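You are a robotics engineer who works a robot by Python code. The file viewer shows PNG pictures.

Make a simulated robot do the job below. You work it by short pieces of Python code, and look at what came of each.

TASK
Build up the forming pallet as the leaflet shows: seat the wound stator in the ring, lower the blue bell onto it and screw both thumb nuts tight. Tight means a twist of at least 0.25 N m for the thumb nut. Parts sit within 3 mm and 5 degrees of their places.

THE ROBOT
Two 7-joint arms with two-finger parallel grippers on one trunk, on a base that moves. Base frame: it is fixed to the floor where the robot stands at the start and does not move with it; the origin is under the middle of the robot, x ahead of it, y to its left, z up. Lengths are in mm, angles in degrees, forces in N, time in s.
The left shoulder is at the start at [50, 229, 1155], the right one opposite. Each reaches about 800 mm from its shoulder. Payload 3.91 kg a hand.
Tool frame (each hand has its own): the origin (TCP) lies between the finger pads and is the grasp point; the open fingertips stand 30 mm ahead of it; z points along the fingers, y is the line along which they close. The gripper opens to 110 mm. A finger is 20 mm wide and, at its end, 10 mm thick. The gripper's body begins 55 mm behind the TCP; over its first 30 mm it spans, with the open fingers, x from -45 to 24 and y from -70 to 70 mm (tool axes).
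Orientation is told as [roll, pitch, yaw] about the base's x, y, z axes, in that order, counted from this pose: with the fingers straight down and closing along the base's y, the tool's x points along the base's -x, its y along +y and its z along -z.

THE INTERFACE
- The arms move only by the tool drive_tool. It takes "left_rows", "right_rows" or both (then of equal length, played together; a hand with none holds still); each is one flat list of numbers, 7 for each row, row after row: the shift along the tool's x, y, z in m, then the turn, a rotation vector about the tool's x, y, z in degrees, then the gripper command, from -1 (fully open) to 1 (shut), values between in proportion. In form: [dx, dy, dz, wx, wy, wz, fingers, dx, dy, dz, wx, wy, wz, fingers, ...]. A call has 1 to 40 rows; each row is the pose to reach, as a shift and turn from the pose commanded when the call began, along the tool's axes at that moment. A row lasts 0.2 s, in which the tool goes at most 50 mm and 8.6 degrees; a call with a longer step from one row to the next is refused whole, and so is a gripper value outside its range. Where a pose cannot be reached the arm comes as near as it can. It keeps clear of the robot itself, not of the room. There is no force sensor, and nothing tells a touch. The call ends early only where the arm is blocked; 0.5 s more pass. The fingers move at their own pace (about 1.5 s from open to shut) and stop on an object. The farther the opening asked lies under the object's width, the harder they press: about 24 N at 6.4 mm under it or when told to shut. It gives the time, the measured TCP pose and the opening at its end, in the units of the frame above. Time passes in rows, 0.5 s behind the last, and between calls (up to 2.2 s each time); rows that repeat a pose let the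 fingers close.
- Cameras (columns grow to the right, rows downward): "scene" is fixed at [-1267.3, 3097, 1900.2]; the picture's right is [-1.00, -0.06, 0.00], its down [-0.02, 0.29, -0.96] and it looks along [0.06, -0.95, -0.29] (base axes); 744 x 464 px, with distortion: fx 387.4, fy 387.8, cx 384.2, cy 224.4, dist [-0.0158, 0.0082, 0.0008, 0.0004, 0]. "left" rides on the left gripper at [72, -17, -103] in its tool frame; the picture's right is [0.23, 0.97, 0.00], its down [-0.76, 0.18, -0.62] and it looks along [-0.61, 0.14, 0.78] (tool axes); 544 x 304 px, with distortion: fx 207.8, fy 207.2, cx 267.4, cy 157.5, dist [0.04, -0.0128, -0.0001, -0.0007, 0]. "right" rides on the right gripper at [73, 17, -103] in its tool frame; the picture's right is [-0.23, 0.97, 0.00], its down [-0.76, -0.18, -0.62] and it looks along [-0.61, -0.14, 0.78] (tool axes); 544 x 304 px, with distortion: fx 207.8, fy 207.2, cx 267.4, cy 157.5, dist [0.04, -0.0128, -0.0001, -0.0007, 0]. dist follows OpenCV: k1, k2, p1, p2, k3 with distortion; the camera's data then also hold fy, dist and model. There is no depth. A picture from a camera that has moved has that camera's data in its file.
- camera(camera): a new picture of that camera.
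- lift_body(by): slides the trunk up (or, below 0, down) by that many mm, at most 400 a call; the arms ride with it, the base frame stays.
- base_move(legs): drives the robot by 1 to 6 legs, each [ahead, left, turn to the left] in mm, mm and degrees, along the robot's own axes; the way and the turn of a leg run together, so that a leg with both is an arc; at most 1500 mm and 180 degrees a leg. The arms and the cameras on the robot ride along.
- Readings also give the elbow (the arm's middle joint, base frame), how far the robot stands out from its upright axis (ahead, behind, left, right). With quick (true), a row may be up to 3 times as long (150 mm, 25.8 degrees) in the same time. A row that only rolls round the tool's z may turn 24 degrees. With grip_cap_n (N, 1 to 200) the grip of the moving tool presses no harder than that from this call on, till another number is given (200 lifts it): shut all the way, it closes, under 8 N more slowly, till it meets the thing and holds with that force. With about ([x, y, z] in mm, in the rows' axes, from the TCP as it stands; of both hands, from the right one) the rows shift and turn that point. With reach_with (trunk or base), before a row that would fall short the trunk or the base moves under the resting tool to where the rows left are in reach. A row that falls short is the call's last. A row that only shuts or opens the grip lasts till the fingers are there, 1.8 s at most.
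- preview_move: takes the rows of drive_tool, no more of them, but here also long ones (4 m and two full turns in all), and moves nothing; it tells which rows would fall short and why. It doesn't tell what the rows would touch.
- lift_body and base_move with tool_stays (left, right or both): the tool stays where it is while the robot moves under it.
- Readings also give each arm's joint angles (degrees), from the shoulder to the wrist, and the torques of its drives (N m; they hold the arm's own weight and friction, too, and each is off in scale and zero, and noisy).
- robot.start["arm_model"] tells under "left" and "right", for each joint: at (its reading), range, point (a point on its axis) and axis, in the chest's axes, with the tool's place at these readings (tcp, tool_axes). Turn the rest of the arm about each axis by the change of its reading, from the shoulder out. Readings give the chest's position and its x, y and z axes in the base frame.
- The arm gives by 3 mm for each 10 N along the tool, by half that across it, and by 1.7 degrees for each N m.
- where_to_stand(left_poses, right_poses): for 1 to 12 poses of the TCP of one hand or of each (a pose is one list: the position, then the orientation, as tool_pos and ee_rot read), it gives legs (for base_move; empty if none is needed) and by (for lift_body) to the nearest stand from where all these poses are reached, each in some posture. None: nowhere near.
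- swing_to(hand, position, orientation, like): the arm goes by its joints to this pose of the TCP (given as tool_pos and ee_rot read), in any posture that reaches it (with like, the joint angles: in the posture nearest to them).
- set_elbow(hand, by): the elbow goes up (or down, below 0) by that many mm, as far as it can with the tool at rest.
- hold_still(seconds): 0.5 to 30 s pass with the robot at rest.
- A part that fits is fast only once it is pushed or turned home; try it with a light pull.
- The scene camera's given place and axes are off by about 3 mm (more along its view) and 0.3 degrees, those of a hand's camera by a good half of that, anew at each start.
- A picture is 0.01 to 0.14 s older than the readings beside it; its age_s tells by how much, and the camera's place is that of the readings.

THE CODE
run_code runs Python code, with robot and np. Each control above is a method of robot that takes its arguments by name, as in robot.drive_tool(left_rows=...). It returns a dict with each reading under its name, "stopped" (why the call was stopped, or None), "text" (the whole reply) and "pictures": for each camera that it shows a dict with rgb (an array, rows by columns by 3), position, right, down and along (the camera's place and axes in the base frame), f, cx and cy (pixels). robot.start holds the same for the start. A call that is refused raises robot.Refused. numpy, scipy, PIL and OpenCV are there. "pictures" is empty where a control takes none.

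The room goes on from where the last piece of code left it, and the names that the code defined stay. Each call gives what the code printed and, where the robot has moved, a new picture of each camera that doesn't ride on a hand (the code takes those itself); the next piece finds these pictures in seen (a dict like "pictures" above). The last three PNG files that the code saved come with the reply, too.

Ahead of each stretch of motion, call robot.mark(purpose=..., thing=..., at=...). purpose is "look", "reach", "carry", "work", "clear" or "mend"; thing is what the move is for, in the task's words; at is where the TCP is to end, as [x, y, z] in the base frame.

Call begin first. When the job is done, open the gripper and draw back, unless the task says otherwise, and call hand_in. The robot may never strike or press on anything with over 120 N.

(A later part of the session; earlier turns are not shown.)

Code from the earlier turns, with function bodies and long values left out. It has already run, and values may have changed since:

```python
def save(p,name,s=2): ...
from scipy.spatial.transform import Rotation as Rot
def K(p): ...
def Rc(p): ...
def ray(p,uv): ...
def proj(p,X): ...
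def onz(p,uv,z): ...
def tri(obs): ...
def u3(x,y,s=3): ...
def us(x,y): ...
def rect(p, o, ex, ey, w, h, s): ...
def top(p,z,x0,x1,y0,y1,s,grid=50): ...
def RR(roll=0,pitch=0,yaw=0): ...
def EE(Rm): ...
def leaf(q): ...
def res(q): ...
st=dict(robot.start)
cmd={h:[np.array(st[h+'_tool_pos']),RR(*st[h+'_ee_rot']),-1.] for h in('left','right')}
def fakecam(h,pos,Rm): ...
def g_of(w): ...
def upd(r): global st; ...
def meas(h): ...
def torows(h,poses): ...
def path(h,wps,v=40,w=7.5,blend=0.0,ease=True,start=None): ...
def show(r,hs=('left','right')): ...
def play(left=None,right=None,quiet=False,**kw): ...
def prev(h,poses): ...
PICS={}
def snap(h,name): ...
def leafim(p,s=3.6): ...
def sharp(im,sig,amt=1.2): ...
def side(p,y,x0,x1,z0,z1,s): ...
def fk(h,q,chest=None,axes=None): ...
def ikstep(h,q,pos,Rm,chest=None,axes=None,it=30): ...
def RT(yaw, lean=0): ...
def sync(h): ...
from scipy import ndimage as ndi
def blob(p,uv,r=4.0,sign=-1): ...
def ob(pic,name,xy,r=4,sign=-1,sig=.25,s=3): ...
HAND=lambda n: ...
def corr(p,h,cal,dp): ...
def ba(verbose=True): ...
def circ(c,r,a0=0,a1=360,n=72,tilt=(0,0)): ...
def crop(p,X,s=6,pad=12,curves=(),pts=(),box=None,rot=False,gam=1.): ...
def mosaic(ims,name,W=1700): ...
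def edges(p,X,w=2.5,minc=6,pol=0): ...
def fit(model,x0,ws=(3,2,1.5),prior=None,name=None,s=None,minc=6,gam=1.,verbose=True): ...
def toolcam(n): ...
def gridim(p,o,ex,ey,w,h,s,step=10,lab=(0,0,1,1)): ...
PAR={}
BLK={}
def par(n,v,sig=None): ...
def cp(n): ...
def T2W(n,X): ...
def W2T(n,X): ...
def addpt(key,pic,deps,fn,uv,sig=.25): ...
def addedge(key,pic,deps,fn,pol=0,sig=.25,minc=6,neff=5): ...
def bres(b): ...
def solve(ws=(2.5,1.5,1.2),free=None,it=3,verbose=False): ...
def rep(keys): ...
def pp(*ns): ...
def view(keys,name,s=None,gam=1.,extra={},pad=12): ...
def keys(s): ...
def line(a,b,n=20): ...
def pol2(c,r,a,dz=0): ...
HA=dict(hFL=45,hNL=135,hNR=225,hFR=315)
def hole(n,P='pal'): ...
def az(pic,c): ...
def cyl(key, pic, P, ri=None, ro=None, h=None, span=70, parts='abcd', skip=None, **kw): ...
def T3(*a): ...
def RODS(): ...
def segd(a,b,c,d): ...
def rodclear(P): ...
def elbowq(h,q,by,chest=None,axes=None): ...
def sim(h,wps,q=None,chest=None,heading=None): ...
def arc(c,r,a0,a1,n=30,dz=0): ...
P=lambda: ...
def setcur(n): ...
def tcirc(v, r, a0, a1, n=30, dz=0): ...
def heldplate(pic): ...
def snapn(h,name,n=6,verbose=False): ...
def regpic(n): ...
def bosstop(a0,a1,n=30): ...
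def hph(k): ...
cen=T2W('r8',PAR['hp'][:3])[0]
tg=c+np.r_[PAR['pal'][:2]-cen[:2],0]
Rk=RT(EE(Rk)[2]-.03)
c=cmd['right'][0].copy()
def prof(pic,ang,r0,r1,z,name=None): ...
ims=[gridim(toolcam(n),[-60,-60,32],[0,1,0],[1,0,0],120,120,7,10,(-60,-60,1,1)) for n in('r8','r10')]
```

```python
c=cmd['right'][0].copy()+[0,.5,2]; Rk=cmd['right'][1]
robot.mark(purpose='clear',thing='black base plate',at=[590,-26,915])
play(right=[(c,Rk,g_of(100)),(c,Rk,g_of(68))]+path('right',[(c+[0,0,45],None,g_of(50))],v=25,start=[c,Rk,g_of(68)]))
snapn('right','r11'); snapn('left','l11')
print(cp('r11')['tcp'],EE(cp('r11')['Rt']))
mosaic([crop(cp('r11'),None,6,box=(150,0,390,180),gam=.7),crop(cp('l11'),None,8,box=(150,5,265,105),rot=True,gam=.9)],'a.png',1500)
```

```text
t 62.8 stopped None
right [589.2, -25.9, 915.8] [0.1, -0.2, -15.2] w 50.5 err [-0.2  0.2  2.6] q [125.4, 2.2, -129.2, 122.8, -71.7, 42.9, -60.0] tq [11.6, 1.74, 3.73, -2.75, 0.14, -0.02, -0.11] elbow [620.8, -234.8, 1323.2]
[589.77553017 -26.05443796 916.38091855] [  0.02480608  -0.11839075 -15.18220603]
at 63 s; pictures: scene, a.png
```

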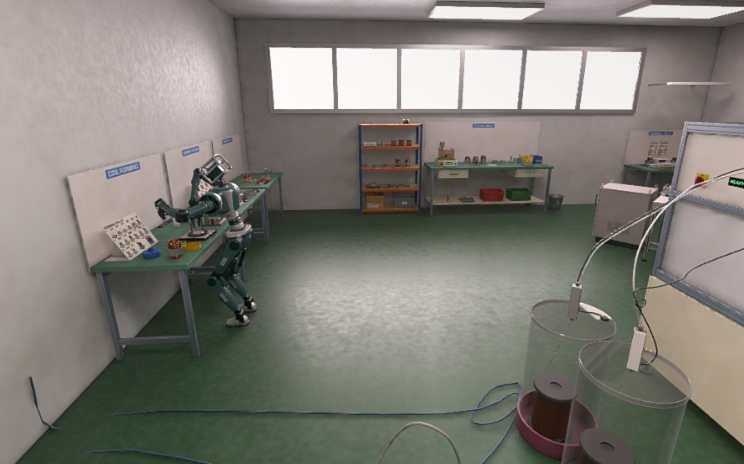

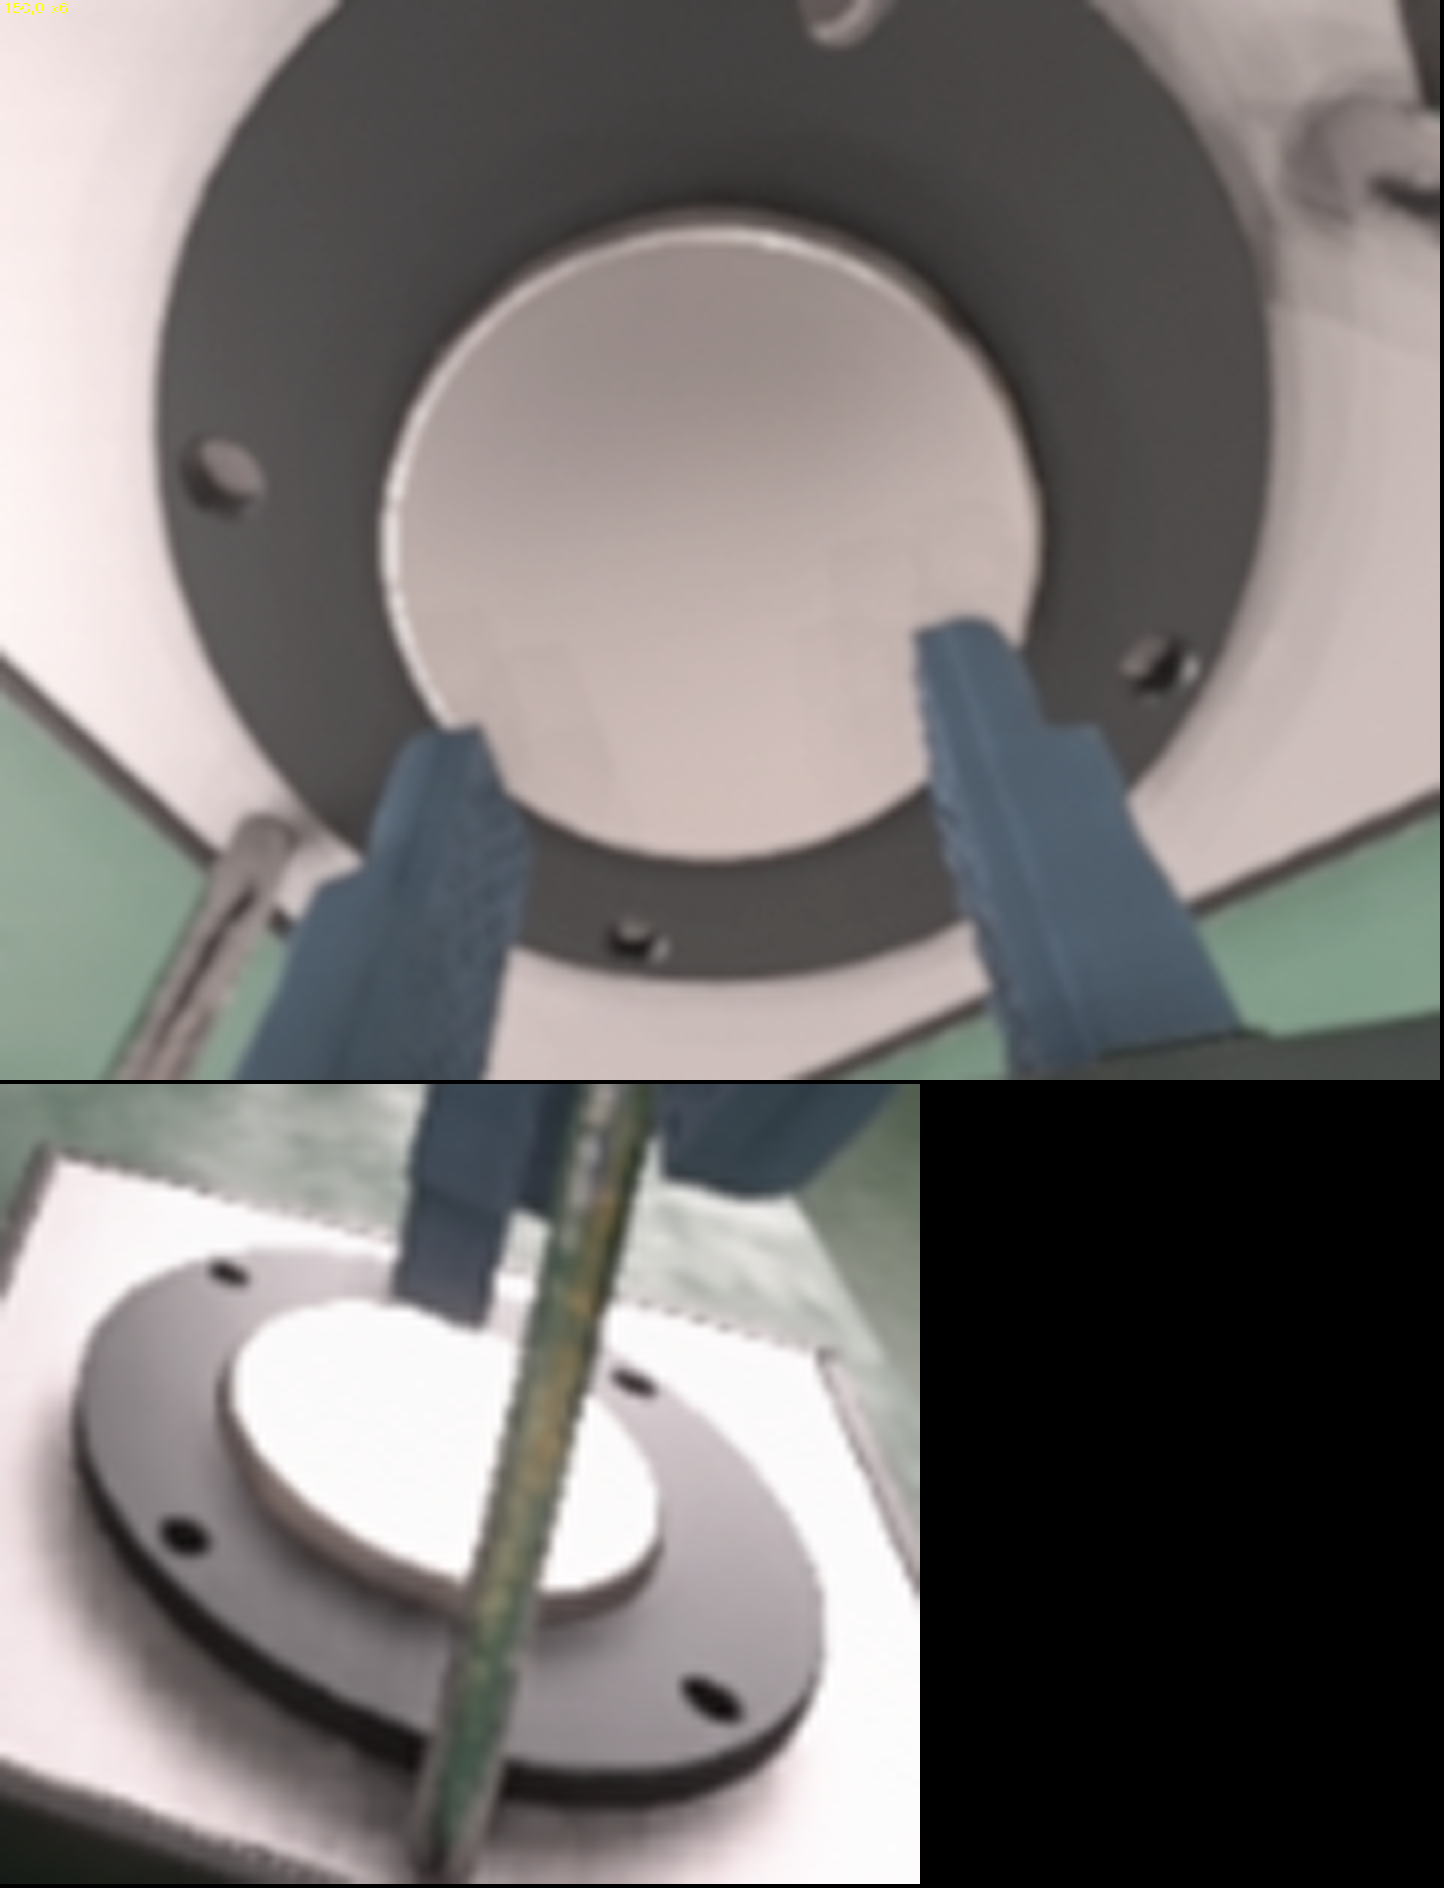

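```python
for k in keys('hp_h'): del BLK[k]
par('ps',[590.2,-26.3,830.2,4.9,74.2],[1.5,1.5,2,1,1]); S=lambda:PAR['ps']
def phole(n): return pol2(S(),S()[4],S()[3]+HA[n])
addedge('boss_r11a','r11',['pal','boss'],lambda:bosstop(-60,5)); addedge('boss_r11b','r11',['pal','boss'],lambda:bosstop(50,100)); addedge('boss_r11c','r11',['pal','boss'],lambda:bosstop(200,270),minc=12)
for t,a0,a1 in[('1',30,110),('2',195,265),('3',-50,-5)]: addedge('ps_o%s_r11'%t,'r11',['ps','plate'],lambda a0=a0,a1=a1:arc(S(),P()[4],a0,a1))
for n,xy in dict(hFL=(185,1535-1084),hNL=(713,1700-1084),hNR=(634,1382-1084),hFR=(229,1272-1084)).items():
    uv=np.array([150+115-(xy[0]+.5)/8-.5,5+100-(xy[1]+.5)/8-.5]); addpt('ps_%s_l11'%n,'l11',['ps'],lambda n=n:phole(n),blob(PICS['l11'],uv,4.5 if n[2]=='L' else 3.2),.3)
par('phr',[5.5],[1])
for n in('hNR','hFL','hFR','hNL'):
    addedge('ps_%s_r11'%n,'r11',['ps','phr'],lambda n=n:circ(phole(n),PAR['phr'][0],0,345,24),minc=3,sig=.4)
# the left hand has not moved since l6: share the pallet holes seen in l8
for n in('hNL','hFL','hNR'): addpt('pal_%s_l11'%n,'l11',['pal'],lambda n=n:hole(n),BLK['pal_%s_l8'%n]['uv'],.25)
solve(ws=(2.5,2,1.5)); pp('right','pal','boss','ps','phr','dp_r11'); rep(keys('_r11')+keys('_l11'))
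for n in HA: print(n,(phole(n)-hole(n)).round(2))
q=cp('r11')
mosaic([crop(q,circ(phole(n),9),16,pad=3,curves=[circ(phole(n),PAR['phr'][0],n=30),circ(hole(n),4.5,n=30)],gam=.55) for n in HA],'a.png')
Y=[]
for i,(a,b,c_) in enumerate([((742,487),(905,436),(703,8)),((688,503),(849,467),(621,68)),((638,519),(797,496),(549,129)),((588,533),(748,523),(484,181))]):
    Y.append(T3(('r0',a),('r1',b),('r2',c_))); print(Y[-1])
mosaic([crop(cp('r7'),None,10,box=(70,95,165,195)),crop(cp('r2'),None,7,box=(140,0,290,135))],'b.png',2100)
```

```text
right [ 1.27  0.25 -1.55  0.18  0.03  0.03] +- [0.37 0.17 0.49 0.05 0.07 0.05]
pal [590.2  -26.32 822.12   4.87  73.83] +- [0.33 0.34 0.56 0.08 0.11]
boss [48.82 16.8 ] +- [0.13 0.25]
ps [590.94 -26.09 831.32   4.99  73.87] +- [0.37 0.36 0.6  0.14 0.18]
phr [5.09] +- [0.11]
dp_r11 [-0.8   0.19 -0.33  0.   -0.12 -0.04] +- [0.33 0.33 0.42 0.1  0.1  0.1 ]
boss_r11a n30 0.00/0.01; boss_r11b n30 0.02/0.24; boss_r11c n30 0.12/0.25; ps_o1_r11 n29 0.04/0.10; ps_o2_r11 n30 -0.09/0.09; ps_o3_r11 n30 -0.11/0.11; ps_hNR_r11 n17 0.28/0.31; ps_hFL_r11 n22 -0.14/0.29; ps_hFR_r11 n18 -0.86/0.86; ps_hNL_r11 n8 0.18/0.46; ps_hFL_l11 n2 -0.25/0.25; ps_hNL_l11 n2 -0.00/0.09; ps_hNR_l11 n2 0.02/0.09; ps_hFR_l11 n2 -0.13/0.13; pal_hNL_l11 n2 -0.01/0.07; pal_hFL_l11 n2 0.07/0.09; pal_hNR_l11 n2 0.06/0.06
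hFL [0.65 0.35 9.2 ]
hNL [0.62 0.14 9.2 ]
hNR [0.83 0.11 9.2 ]
hFR [0.87 0.32 9.2 ]
(array([ 568.4, -378.5,  833.9]), [[-0.4, 0.3], [-0.3, -0.2], [1.0, -0.2]])
(array([ 573.3, -427.9,  836.6]), [[-0.2, 0.3], [-0.5, -0.1], [1.0, -0.4]])
(array([ 581.5, -478.2,  835.7]), [[-0.4, 0.3], [-0.5, 0.1], [1.4, -0.5]])
(array([ 588.5, -528.7,  834.7]), [[-0.3, 0.4], [-0.5, 0.0], [1.2, -0.5]])
at 63 s; pictures: a.png
```

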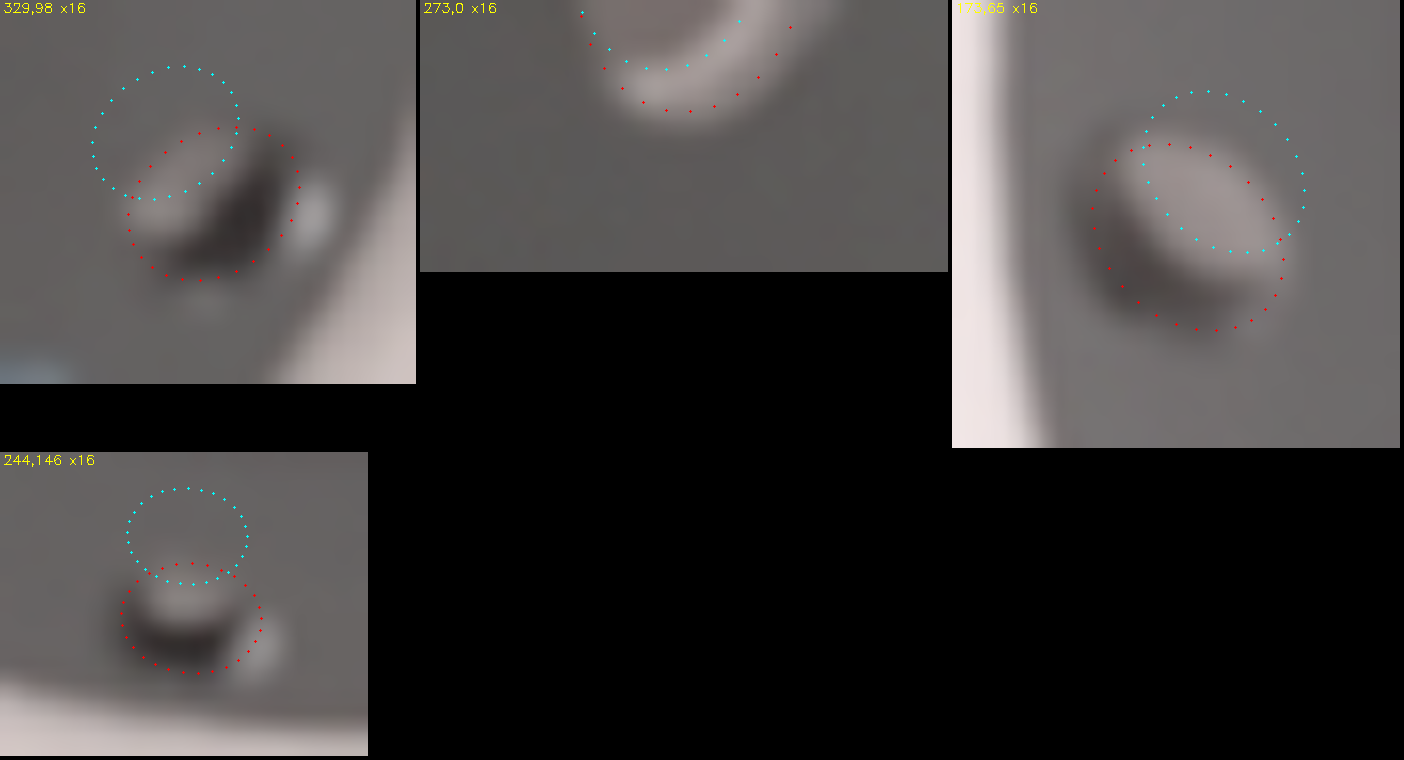

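```python
mosaic([crop(cp('r7'),None,8,box=(70,95,165,195)),crop(cp('r2'),None,6,box=(140,0,290,135))],'b.png',1800)
def boxd(X,lo,hi): return np.linalg.norm(np.maximum(np.maximum(np.array(lo)-X,X-np.array(hi)),0),axis=1)
def handd(h,X,w=110):
    sy=1 if h=='right' else -1
    d=[boxd(X,[-48,-72,-115],[28,72,-50]),boxd(X,[-10,w/2,-55],[10,w/2+15,30]),boxd(X,[-10,-w/2-15,-55],[10,-w/2,30]),
       boxd(X,[58,sy*19-25,-142],[105,sy*19+25,-88]),boxd(X,[0,sy*10-18,-170],[90,sy*10+18,-120]),
       np.hypot(np.maximum(np.hypot(X[:,0],X[:,1])-44,0),np.maximum(np.maximum(X[:,2]+110,-230-X[:,2]),0))]
    return np.min(d,0)
def post(x,y,z0,z1,r): return (line([x,y,z0],[x,y,z1],max(3,int((z1-z0)/6))),r)
OBST={'rodL':post(*RODS()[0][:2],823,1050,5),'rodR':post(*RODS()[1][:2],823,1050,5),'slv1':post(693,-359,810,956,10),'slv2':post(716,-399,810,956,10),'mand':post(940,-278,800,950,28),'stator':post(495,445,800,890,60)}
def sim(h,wps,q=None,chest=None,heading=None,blend=0,w=40):
    q=st[h+'_joint angles'] if q is None else q
    axes=None if heading is None else Rot.from_euler('z',heading,degrees=True).as_matrix()
    t,Rt,_,_=fk(h,q,chest,axes); cur=[t,Rt,0]; segs=[[]]
    for x in wps:
        if np.isscalar(x): segs+=[x,[]]
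        else: segs[-1].append((x[0],x[1],0))
    for sg in segs:
        if np.isscalar(sg): q=elbowq(h,q,sg,chest,axes); print(' elbow',sg,q.round()); continue
        if not sg: continue
        mh={};mf={};me=0
        for p,Rm,_ in path(h,sg,start=cur,ease=False,v=15,w=5,blend=blend):
            q,ep,er,P_=ikstep(h,q,p,Rm,chest,axes); me=max(me,ep)
            for n,(X,r) in OBST.items():
                mh[n]=min(mh.get(n,999),handd(h,(X-p)@Rm,w).min()-r)
                mf[n]=min(mf.get(n,999),np.linalg.norm(line(P_[3],P_[5],30)[:,None]-X[None],axis=2).min()-r-42)
        cur=[p,Rm,0]
        print(np.round(p),EE(Rm).round(),'q',q.round(),'err %.0f'%me,'elbow',P_[3].round(),'hand',{n:round(v) for n,v in mh.items() if v<60},'arm',{n:round(v) for n,v in mf.items() if v<60})
    return q
PINS=[np.array(y[0]) for y in Y]
def up(p,z): return np.array([p[0],p[1],z],float)
YAWP=dict(hNR=-37,hFR=2,hNL=42,hFL=-82)
q=sim('right',[([589,-26,1105],RT(-15)),([580,-200,1105],RT(-5)),(up(PINS[0],990),RT(7)),(up(PINS[0],860),RT(7))],blend=50)
for i,n in enumerate(['hFL','hNL','hFR','hNR']):
    H=hole(n); print(n)
    q=sim('right',[(up(PINS[i],1000),RT(7)),([570,-220,1125],RT((7+YAWP[n])/2)),(up(H,1125),RT(YAWP[n])),(up(H,865),RT(YAWP[n]))],q=q,blend=40,w=20)
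    j=min(i+1,3)
    q=sim('right',[(up(H,1105),RT(YAWP[n])),([570,-220,1105],RT((7+YAWP[n])/2)),(up(PINS[j],990),RT(7)),(up(PINS[j],860),RT(7))],q=q,blend=40,w=30)
```

```text
[ 568. -378.  860.] [0. 0. 7.] q [ 127.  108. -146.  138. -113.   85. -146.] err 0 elbow [ 331. -560. 1085.] hand {'rodL': 15, 'rodR': 17} arm {}
hFL
[638.  30. 865.] [  0.   0. -82.] q [ 119.  -11. -137.  104.  -60.   38.   -6.] err 0 elbow [ 627. -161. 1287.] hand {'rodL': 17, 'rodR': 40} arm {'rodL': 23}
[ 573. -428.  860.] [0. 0. 7.] q [ 134.  120. -143.  131. -114.   94. -162.] err 0 elbow [ 294. -539. 1038.] hand {'rodL': 17, 'rodR': 20} arm {'rodL': 26}
hNL
[534.  21. 865.] [ 0.  0. 42.] q [ 125.  -18. -131.  120.  -74.   32. -101.] err 0 elbow [ 600. -129. 1307.] hand {'rodL': 17, 'rodR': 46} arm {'rodL': 23}
[ 582. -478.  860.] [0. 0. 7.] q [ 132.  121. -137.  123. -112.   93. -172.] err 0 elbow [ 287. -539. 1041.] hand {'rodL': 17, 'rodR': 28} arm {'rodL': 26}
hFR
[647. -74. 865.] [0. 0. 2.] q [ 108.   18. -129.  118.  -88.   53.  -84.] err 0 elbow [ 659. -316. 1233.] hand {'rodR': 17} arm {'rodR': 13}
[ 588. -529.  860.] [0. 0. 7.] q [  46.  107.  -77.  115.  -92.   58. -172.] err 19 elbow [ 342. -563. 1206.] hand {'rodR': 17} arm {'rodR': 20}
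hNR
[543. -83. 865.] [  0.   0. -37.] q [  91.   24. -114.  136. -107.   73.  -24.] err 16 elbow [ 664. -342. 1147.] hand {'rodR': 17} arm {'rodR': -6}
[ 588. -529.  860.] [0. 0. 7.] q [  44.  107.  -76.  115.  -92.   58. -172.] err 19 elbow [ 343. -563. 1208.] hand {'rodR': 17} arm {'rodR': 3}
at 63 s; pictures: b.png
```

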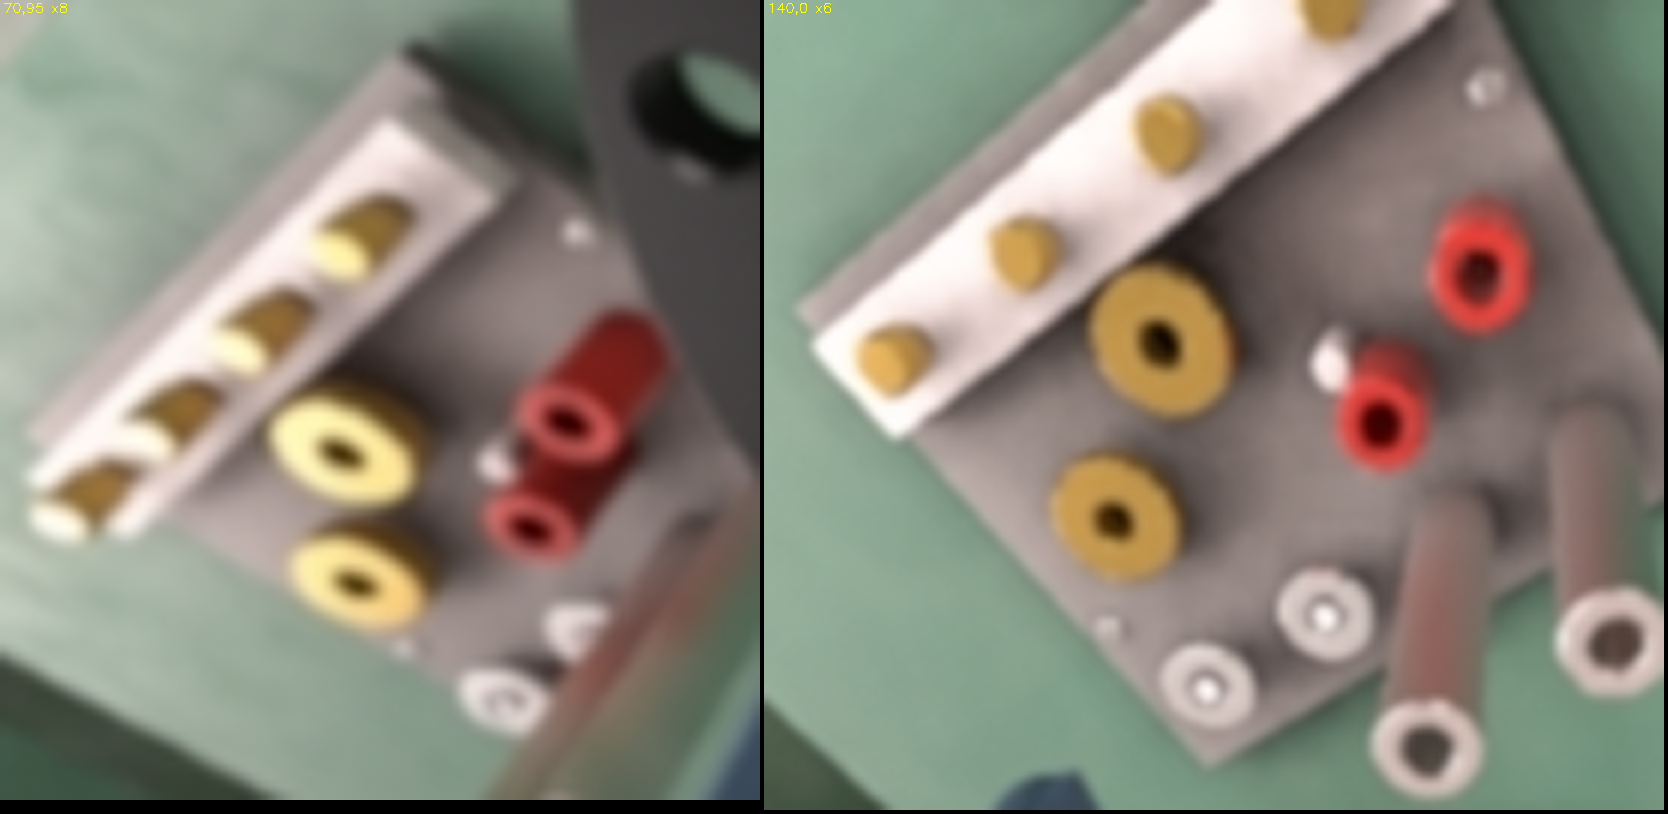

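```python
setcur('r11')
wps=[([589,-26,1105],RT(-15),None),([620,-220,1105],RT(-18),None),(up(PINS[0],1010),RT(-22),g_of(34)),(up(PINS[0],900),RT(-22),None)]
prev('right',path('right',wps,blend=50))
for ch in ([295,-36,1152],):
  q=sim('right',wps,blend=50,chest=ch,heading=5)
  for i,n in enumerate(['hFL','hNL','hFR','hNR']):
    H=hole(n); print(n)
    q=sim('right',[(up(PINS[i],1010),RT(-22)),([630,-250,1125],RT((-22+YAWP[n])/2)),(up(H,1125),RT(YAWP[n])),(up(H,865),RT(YAWP[n]))],q=q,blend=40,w=20,chest=ch,heading=5)
    j=min(i+1,3)
    q=sim('right',[(up(H,1105),RT(YAWP[n])),([630,-250,1105],RT((-22+YAWP[n])/2)),(up(PINS[j],1010),RT(-22)),(up(PINS[j],860),RT(-22))],q=q,blend=40,w=30,chest=ch,heading=5)
```

```text
every row is in reach
[ 568. -378.  900.] [  0.   0. -22.] q [ 139.  114. -145.  141. -108.   98. -119.] err 0 elbow [ 325. -551. 1052.] hand {'rodL': 17, 'rodR': 16, 'slv1': 50} arm {}
hFL
[638.  30. 865.] [  0.   0. -82.] q [ 121.  -13. -138.  103.  -56.   35.   -8.] err 0 elbow [ 620. -153. 1293.] hand {'rodL': 17, 'rodR': 41, 'slv1': 51} arm {'rodL': 23}
[ 573. -428.  860.] [  0.   0. -22.] q [ 134.  120. -144.  132. -114.   94. -133.] err 0 elbow [ 295. -540. 1038.] hand {'rodL': 17, 'rodR': 21, 'slv1': 42} arm {'rodL': 26}
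hNL
[534.  21. 865.] [ 0.  0. 42.] q [ 121.  -15. -129.  120.  -79.   37.  -99.] err 0 elbow [ 616. -144. 1292.] hand {'rodL': 17, 'rodR': 40, 'slv1': 42} arm {'rodL': 23}
[ 582. -478.  860.] [  0.   0. -22.] q [ 128.  119. -136.  123. -111.   90. -142.] err 0 elbow [ 288. -545. 1055.] hand {'rodL': 17, 'rodR': 20, 'slv2': 60} arm {'rodL': 26}
hFR
[647. -74. 865.] [0. 0. 2.] q [ 106.   20. -126.  117.  -90.   56.  -84.] err 0 elbow [ 661. -323. 1223.] hand {'rodR': 17, 'slv2': 60} arm {'rodR': 13}
[ 588. -529.  860.] [  0.   0. -22.] q [ 127.  119. -132.  114. -109.   89. -151.] err 0 elbow [ 289. -547. 1061.] hand {'rodR': 17} arm {'rodR': 19}
hNR
[543. -83. 865.] [  0.   0. -37.] q [ 112.   10. -131.  135. -101.   49.  -17.] err 0 elbow [ 657. -275. 1256.] hand {'rodR': 17} arm {'rodR': 7}
[ 588. -529.  860.] [  0.   0. -22.] q [ 126.  119. -132.  114. -109.   89. -151.] err 0 elbow [ 289. -547. 1061.] hand {'rodR': 17} arm {'rodR': 17}
at 63 s; pictures: scene
```

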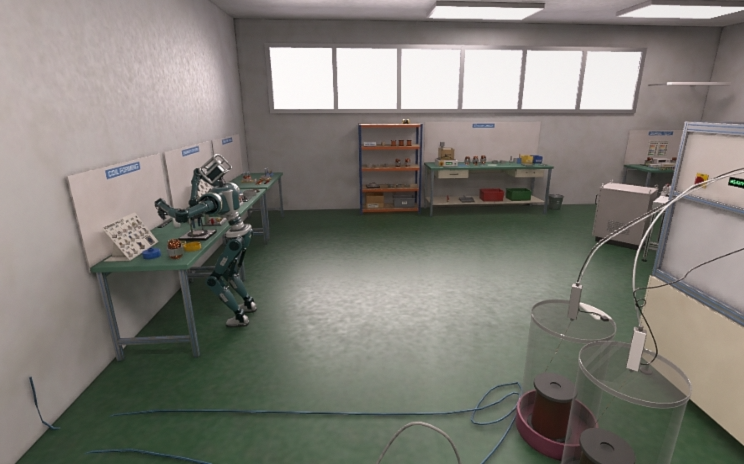

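```python
robot.mark(purpose='reach',thing='brass pin 1',at=[568,-378,860])
play(right=path('right',wps,v=45,blend=50))
snapn('right','r12'); snapn('left','l12')
print(cp('r12')['tcp'],EE(cp('r12')['Rt']))
mosaic([crop(cp('r12'),None,5,box=(110,0,400,200))],'a.png',1500)
```

```text
t 66.7 stopped None
right [567.5, -376.6, 897.7] [-0.2, 0.2, -22.0] w 34.0 err [-0.9  1.9 -2.3] q [109.4, 104.4, -122.9, 140.7, -103.9, 85.0, -114.7] tq [3.08, -2.14, 4.53, 1.64, 0.19, -0.01, -0.09] elbow [337.2, -568.2, 1123.4]
[ 567.47230206 -376.97427856  898.71024938] [ -0.2189298    0.23819329 -21.96705405]
at 67 s; pictures: scene, a.png
```

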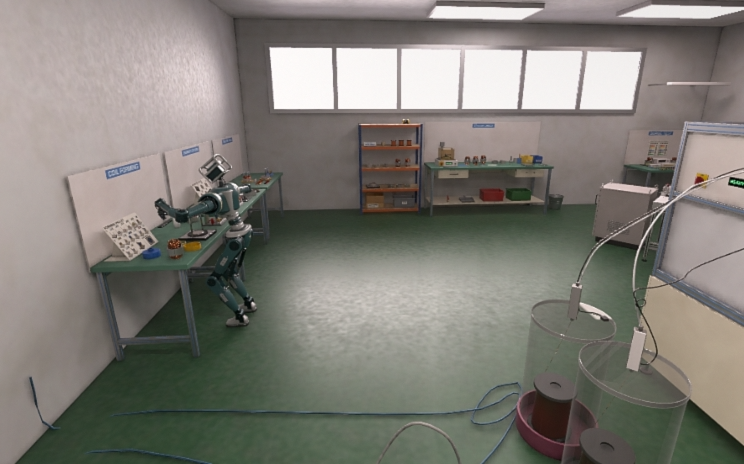

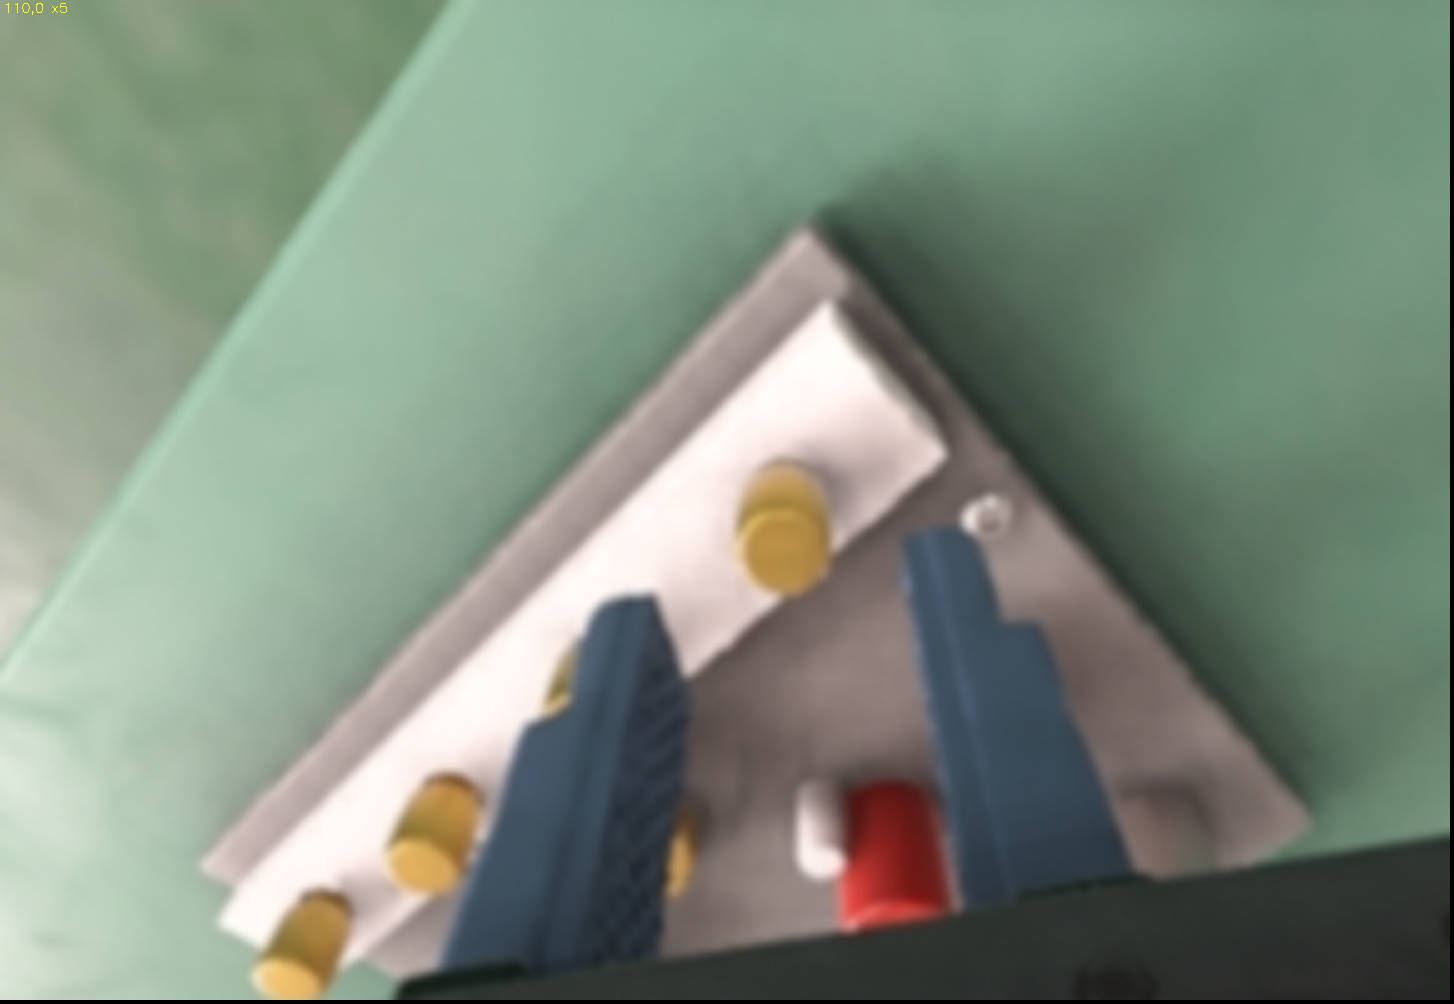

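```python
def uc(x,y,x0,y0,s): return np.array([x0+(x+.5)/s-.5,y0+(y+.5)/s-.5])
def newpt(name,obs,sig=.4):
    par(name,tri([(cp(n),uv) for n,uv in obs])[0] if len(obs)>1 else [0,0,0])
    for n,uv in obs: addpt('%s_%s'%(name,n),n,[name],lambda name=name:PAR[name],uv,sig)
c7=lambda x,y:('r7',uc(x,y,70,95,8)); c12=lambda x,y:('r12',uc(x,y,110,0,5)); c2=lambda x,y:('r2',uc(x-764,y,140,0,6))
newpt('pin1',[c7(341,255),c12(786,551),c2(1331,12)]); newpt('pin2',[c7(243,347),c2(1165,143)])
newpt('pin3',[c7(152,443),c12(421,866),c2(1018,260)]); newpt('pin4',[c7(63,522),c12(286,976),c2(887,365)])
newpt('rk1',[c7(388,118),c12(831,300),('r1',u3(921,387))],.6); newpt('rk2',[c7(497,197),c12(947,455)],.6); newpt('rk3',[c7(32,480),c12(220,920),c2(815,345)],.6)
newpt('try1',[c12(806,228),('r1',u3(919,372))],.6); newpt('try2',[c12(1308,825),('r2',u3(895,232)),('r1',u3(1019,511))],.6)
for n,xy in dict(nut1=(341,452),nut2=(356,583),red1=(568,421),red2=(532,527)).items(): addpt(n+'_r7','r7',[n],lambda n=n:PAR[n],blob(PICS['r7'],c7(*xy)[1],3.5),.3)
solve(ws=(1.5,)); pp('pin1','pin2','pin3','pin4','rk1','rk2','rk3','try1','try2','nut1','nut2','red1','red2','dp_r12'); rep(keys('pin'))
ims=[]
for n in('r12','r7','r8','l12'):
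    cv=[np.vstack([circ(PAR['pin%d'%i]-[0,0,dz],8,n=24) for i in(1,2,3,4)]) for dz in(0,20)]
    try: ims.append(crop(cp(n),np.vstack(cv),None,pad=5,curves=cv))
    except Exception as e: print(n,e)
mosaic(ims,'a.png')
```

```text
pin1 [ 565.94 -376.98  848.83] +- [0.66 0.63 1.47]
pin2 [ 572.88 -427.74  847.47] +- [0.7  1.08 1.89]
pin3 [ 580.01 -476.79  848.83] +- [0.71 1.15 1.49]
pin4 [ 586.43 -526.12  848.46] +- [0.77 1.49 1.55]
rk1 [ 544.25 -353.2   823.78] +- [0.73 0.67 1.92]
rk2 [ 575.83 -350.11  826.03] +- [0.9  0.73 1.96]
rk3 [ 576.24 -553.33  823.91] +- [0.91 2.3  2.3 ]
try1 [ 535.1  -351.38  814.53] +- [1.05 0.71 3.87]
try2 [ 713.99 -326.02  807.58] +- [1.92 0.69 2.44]
nut1 [ 613.06 -461.96  825.77] +- [0.72 0.73 1.22]
nut2 [ 650.13 -504.01  826.18] +- [0.85 0.89 1.34]
red1 [ 628.64 -368.32  851.97] +- [0.64 0.5  1.04]
red2 [ 651.47 -408.81  851.79] +- [0.72 0.62 1.17]
dp_r12 [ 0.64  0.21 -0.96 -0.02 -0.04  0.02] +- [0.45 0.44 0.52 0.11 0.11 0.1 ]
pin1_r7 n2 0.37/0.37; pin1_r12 n2 0.10/0.14; pin1_r2 n2 -0.49/0.49; pin2_r7 n2 0.30/0.30; pin2_r2 n2 -0.19/0.19; pin3_r7 n2 -0.31/0.31; pin3_r12 n2 0.06/0.06; pin3_r2 n2 0.08/0.08; pin4_r7 n2 -0.20/0.20; pin4_r12 n2 0.25/0.25; pin4_r2 n2 -0.24/0.24
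at 67 s; pictures: a.png
```

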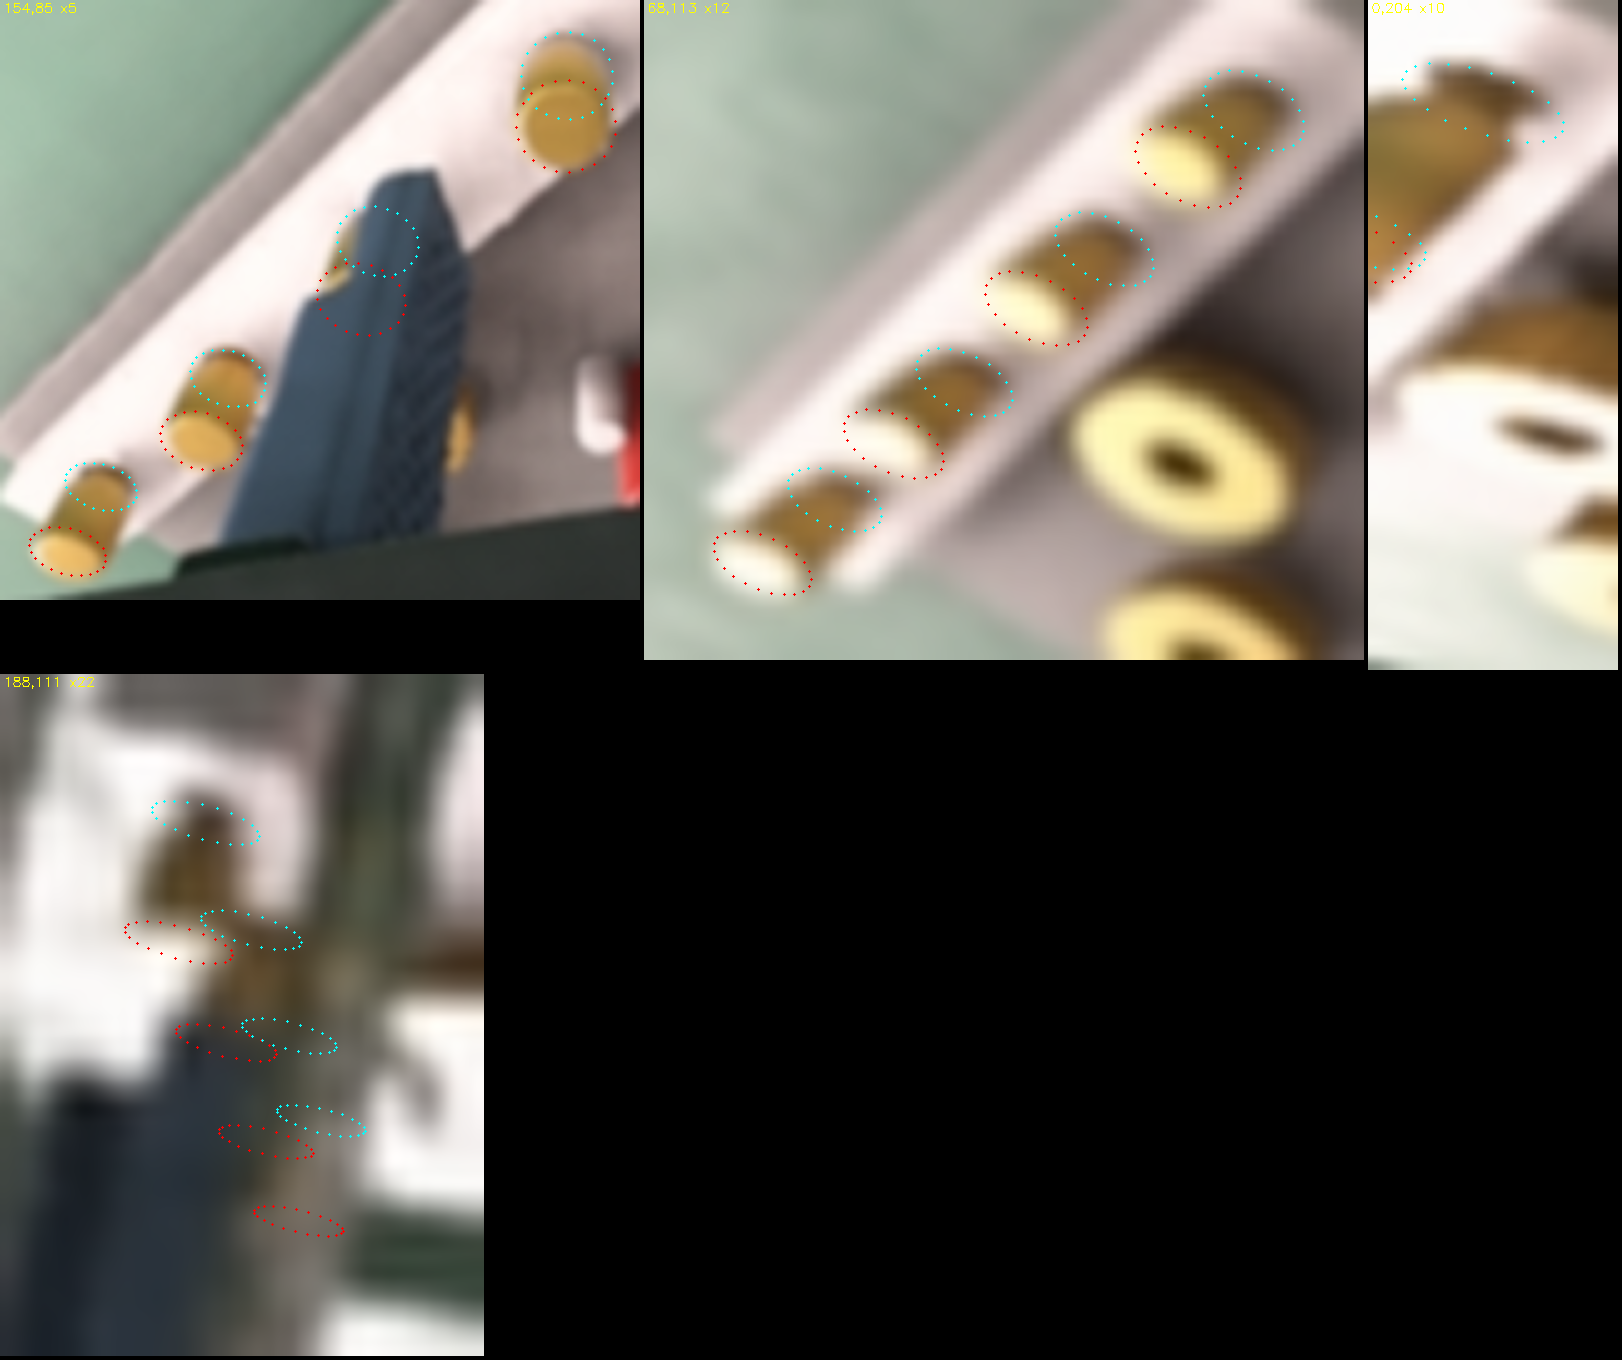

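```python
def grasp(h,pos,Rm,wopen,g=1,pre=None,v=25):
    pos=np.array(pos,float); W=([(pre,Rm,g_of(wopen))] if pre is not None else [])+[(pos,Rm,g_of(wopen))]
    return path(h,W,v=v)+[(pos,Rm,g)]
setcur('r12'); p1=PAR['pin1']
tg=up(p1,865)
play(right=grasp('right',tg,RT(-22),30,pre=up(p1,885),v=18))
robot.mark(purpose='carry',thing='brass pin 1',at=list(up(hole('hFL'),862).round()))
play(right=path('right',[(up(p1,910),None,None)],v=20))
snapn('right','r13'); snapn('left','l13')
mosaic([crop(cp('r13'),None,10,box=(220,60,320,170)),crop(cp('l13'),None,14,box=(180,100,225,160),rot=True)],'a.png',1800)
```

```text
t 68.4 stopped None
right [566.3, -377.0, 865.4] [-0.1, -0.3, -22.0] w 14.7 err [ 0.4 -0.   0.4] q [100.5, 102.0, -123.5, 138.9, -109.7, 76.5, -113.1] tq [2.47, -1.26, 4.01, 1.77, 0.12, -0.06, -0.08] elbow [347.6, -566.7, 1131.9]
t 69.6 stopped None
right [565.8, -377.8, 911.9] [-0.1, -0.2, -22.0] w 14.7 err [-0.1 -0.8  1.9] q [103.3, 104.9, -114.5, 141.6, -101.5, 85.4, -115.0] tq [2.8, -2.18, 4.53, 0.72, 0.11, -0.06, -0.07] elbow [336.3, -567.9, 1128.6]
at 70 s; pictures: scene, a.png
```

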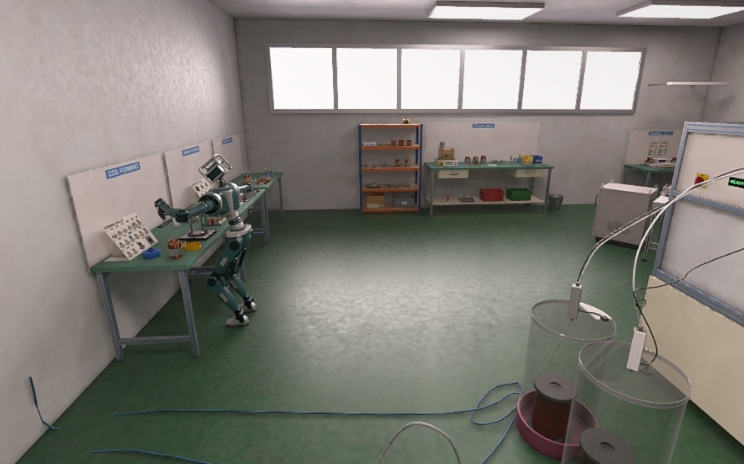

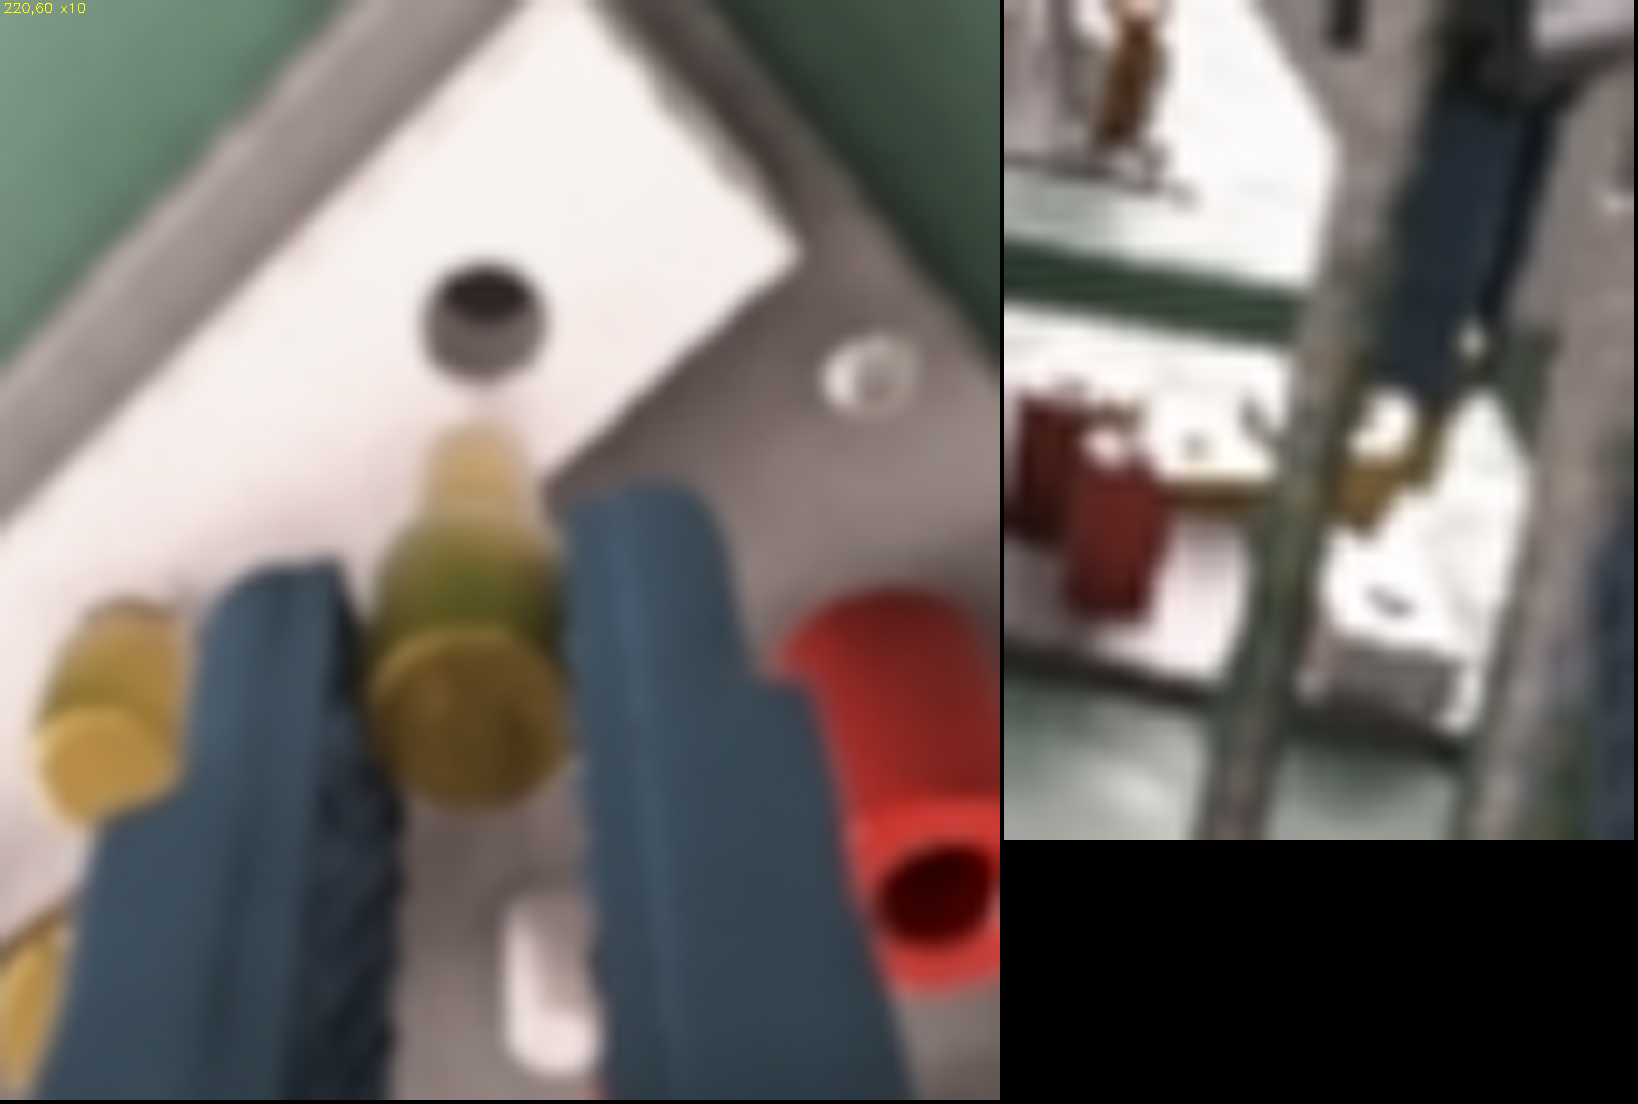

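```python
def pincurves(n,v): return [T2W(n,tcirc(v,r,0,350,30,dz=dz)) for r,dz in((7.5,0),(7.5,16),(4.5,32),(3,36))]
def fitpin(n,x0=(0,0,16.7,0,0)):
    par('hpin',x0,[1.5,.3,1,.3,2]); [BLK.pop(k) for k in keys('hpin_')]; V=lambda:PAR['hpin']
    addedge('hpin_top',n,['hpin'],lambda:T2W(n,tcirc(V(),7.5,130,250)))
    addedge('hpin_topn',n,['hpin'],lambda:T2W(n,tcirc(V(),7.2,-40,60)),minc=3,sig=.5)
    solve(ws=(3,2),free=['hpin']); pp('hpin')
fitpin('r13')
mosaic([crop(cp('r13'),None,14,box=(245,90,295,150),curves=pincurves('r13',PAR['hpin']))],'a.png')
setcur('r13'); H=hole('hFL')
wps=[(up(p1,1030),RT(-25),None),([635,-240,1125],RT(-45),None),(up(H,1125),RT(-82),None)]
prev('right',path('right',wps+[(up(H,865),None,None)],blend=50,v=45))
play(right=path('right',wps,v=45,blend=50))
q=sim('right',[(up(H,862),RT(-82))],w=20)
```

```text
hpin [ 2.110e+00 -3.900e-01  1.703e+01 -1.000e-02  8.100e-01] +- [0.5  0.17 0.82 0.3  1.34]
every row is in reach
t 72.8 stopped None
right [637.9, 29.4, 1123.2] [0.1, 0.3, -82.0] w 14.7 err [ 0.2 -0.8 -1.8] q [124.5, 10.2, -96.5, 98.6, -56.4, 85.4, -7.9] tq [13.14, 2.15, 5.5, -4.1, 0.14, -0.17, -0.09] elbow [620.9, -271.9, 1325.6]
[638.  30. 862.] [  0.   0. -82.] q [ 102.    2. -120.  103.  -84.   59.    3.] err 0 elbow [ 668. -226. 1206.] hand {'rodL': 16} arm {'rodL': 23, 'rodR': 50}
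at 73 s; pictures: scene, a.png
```

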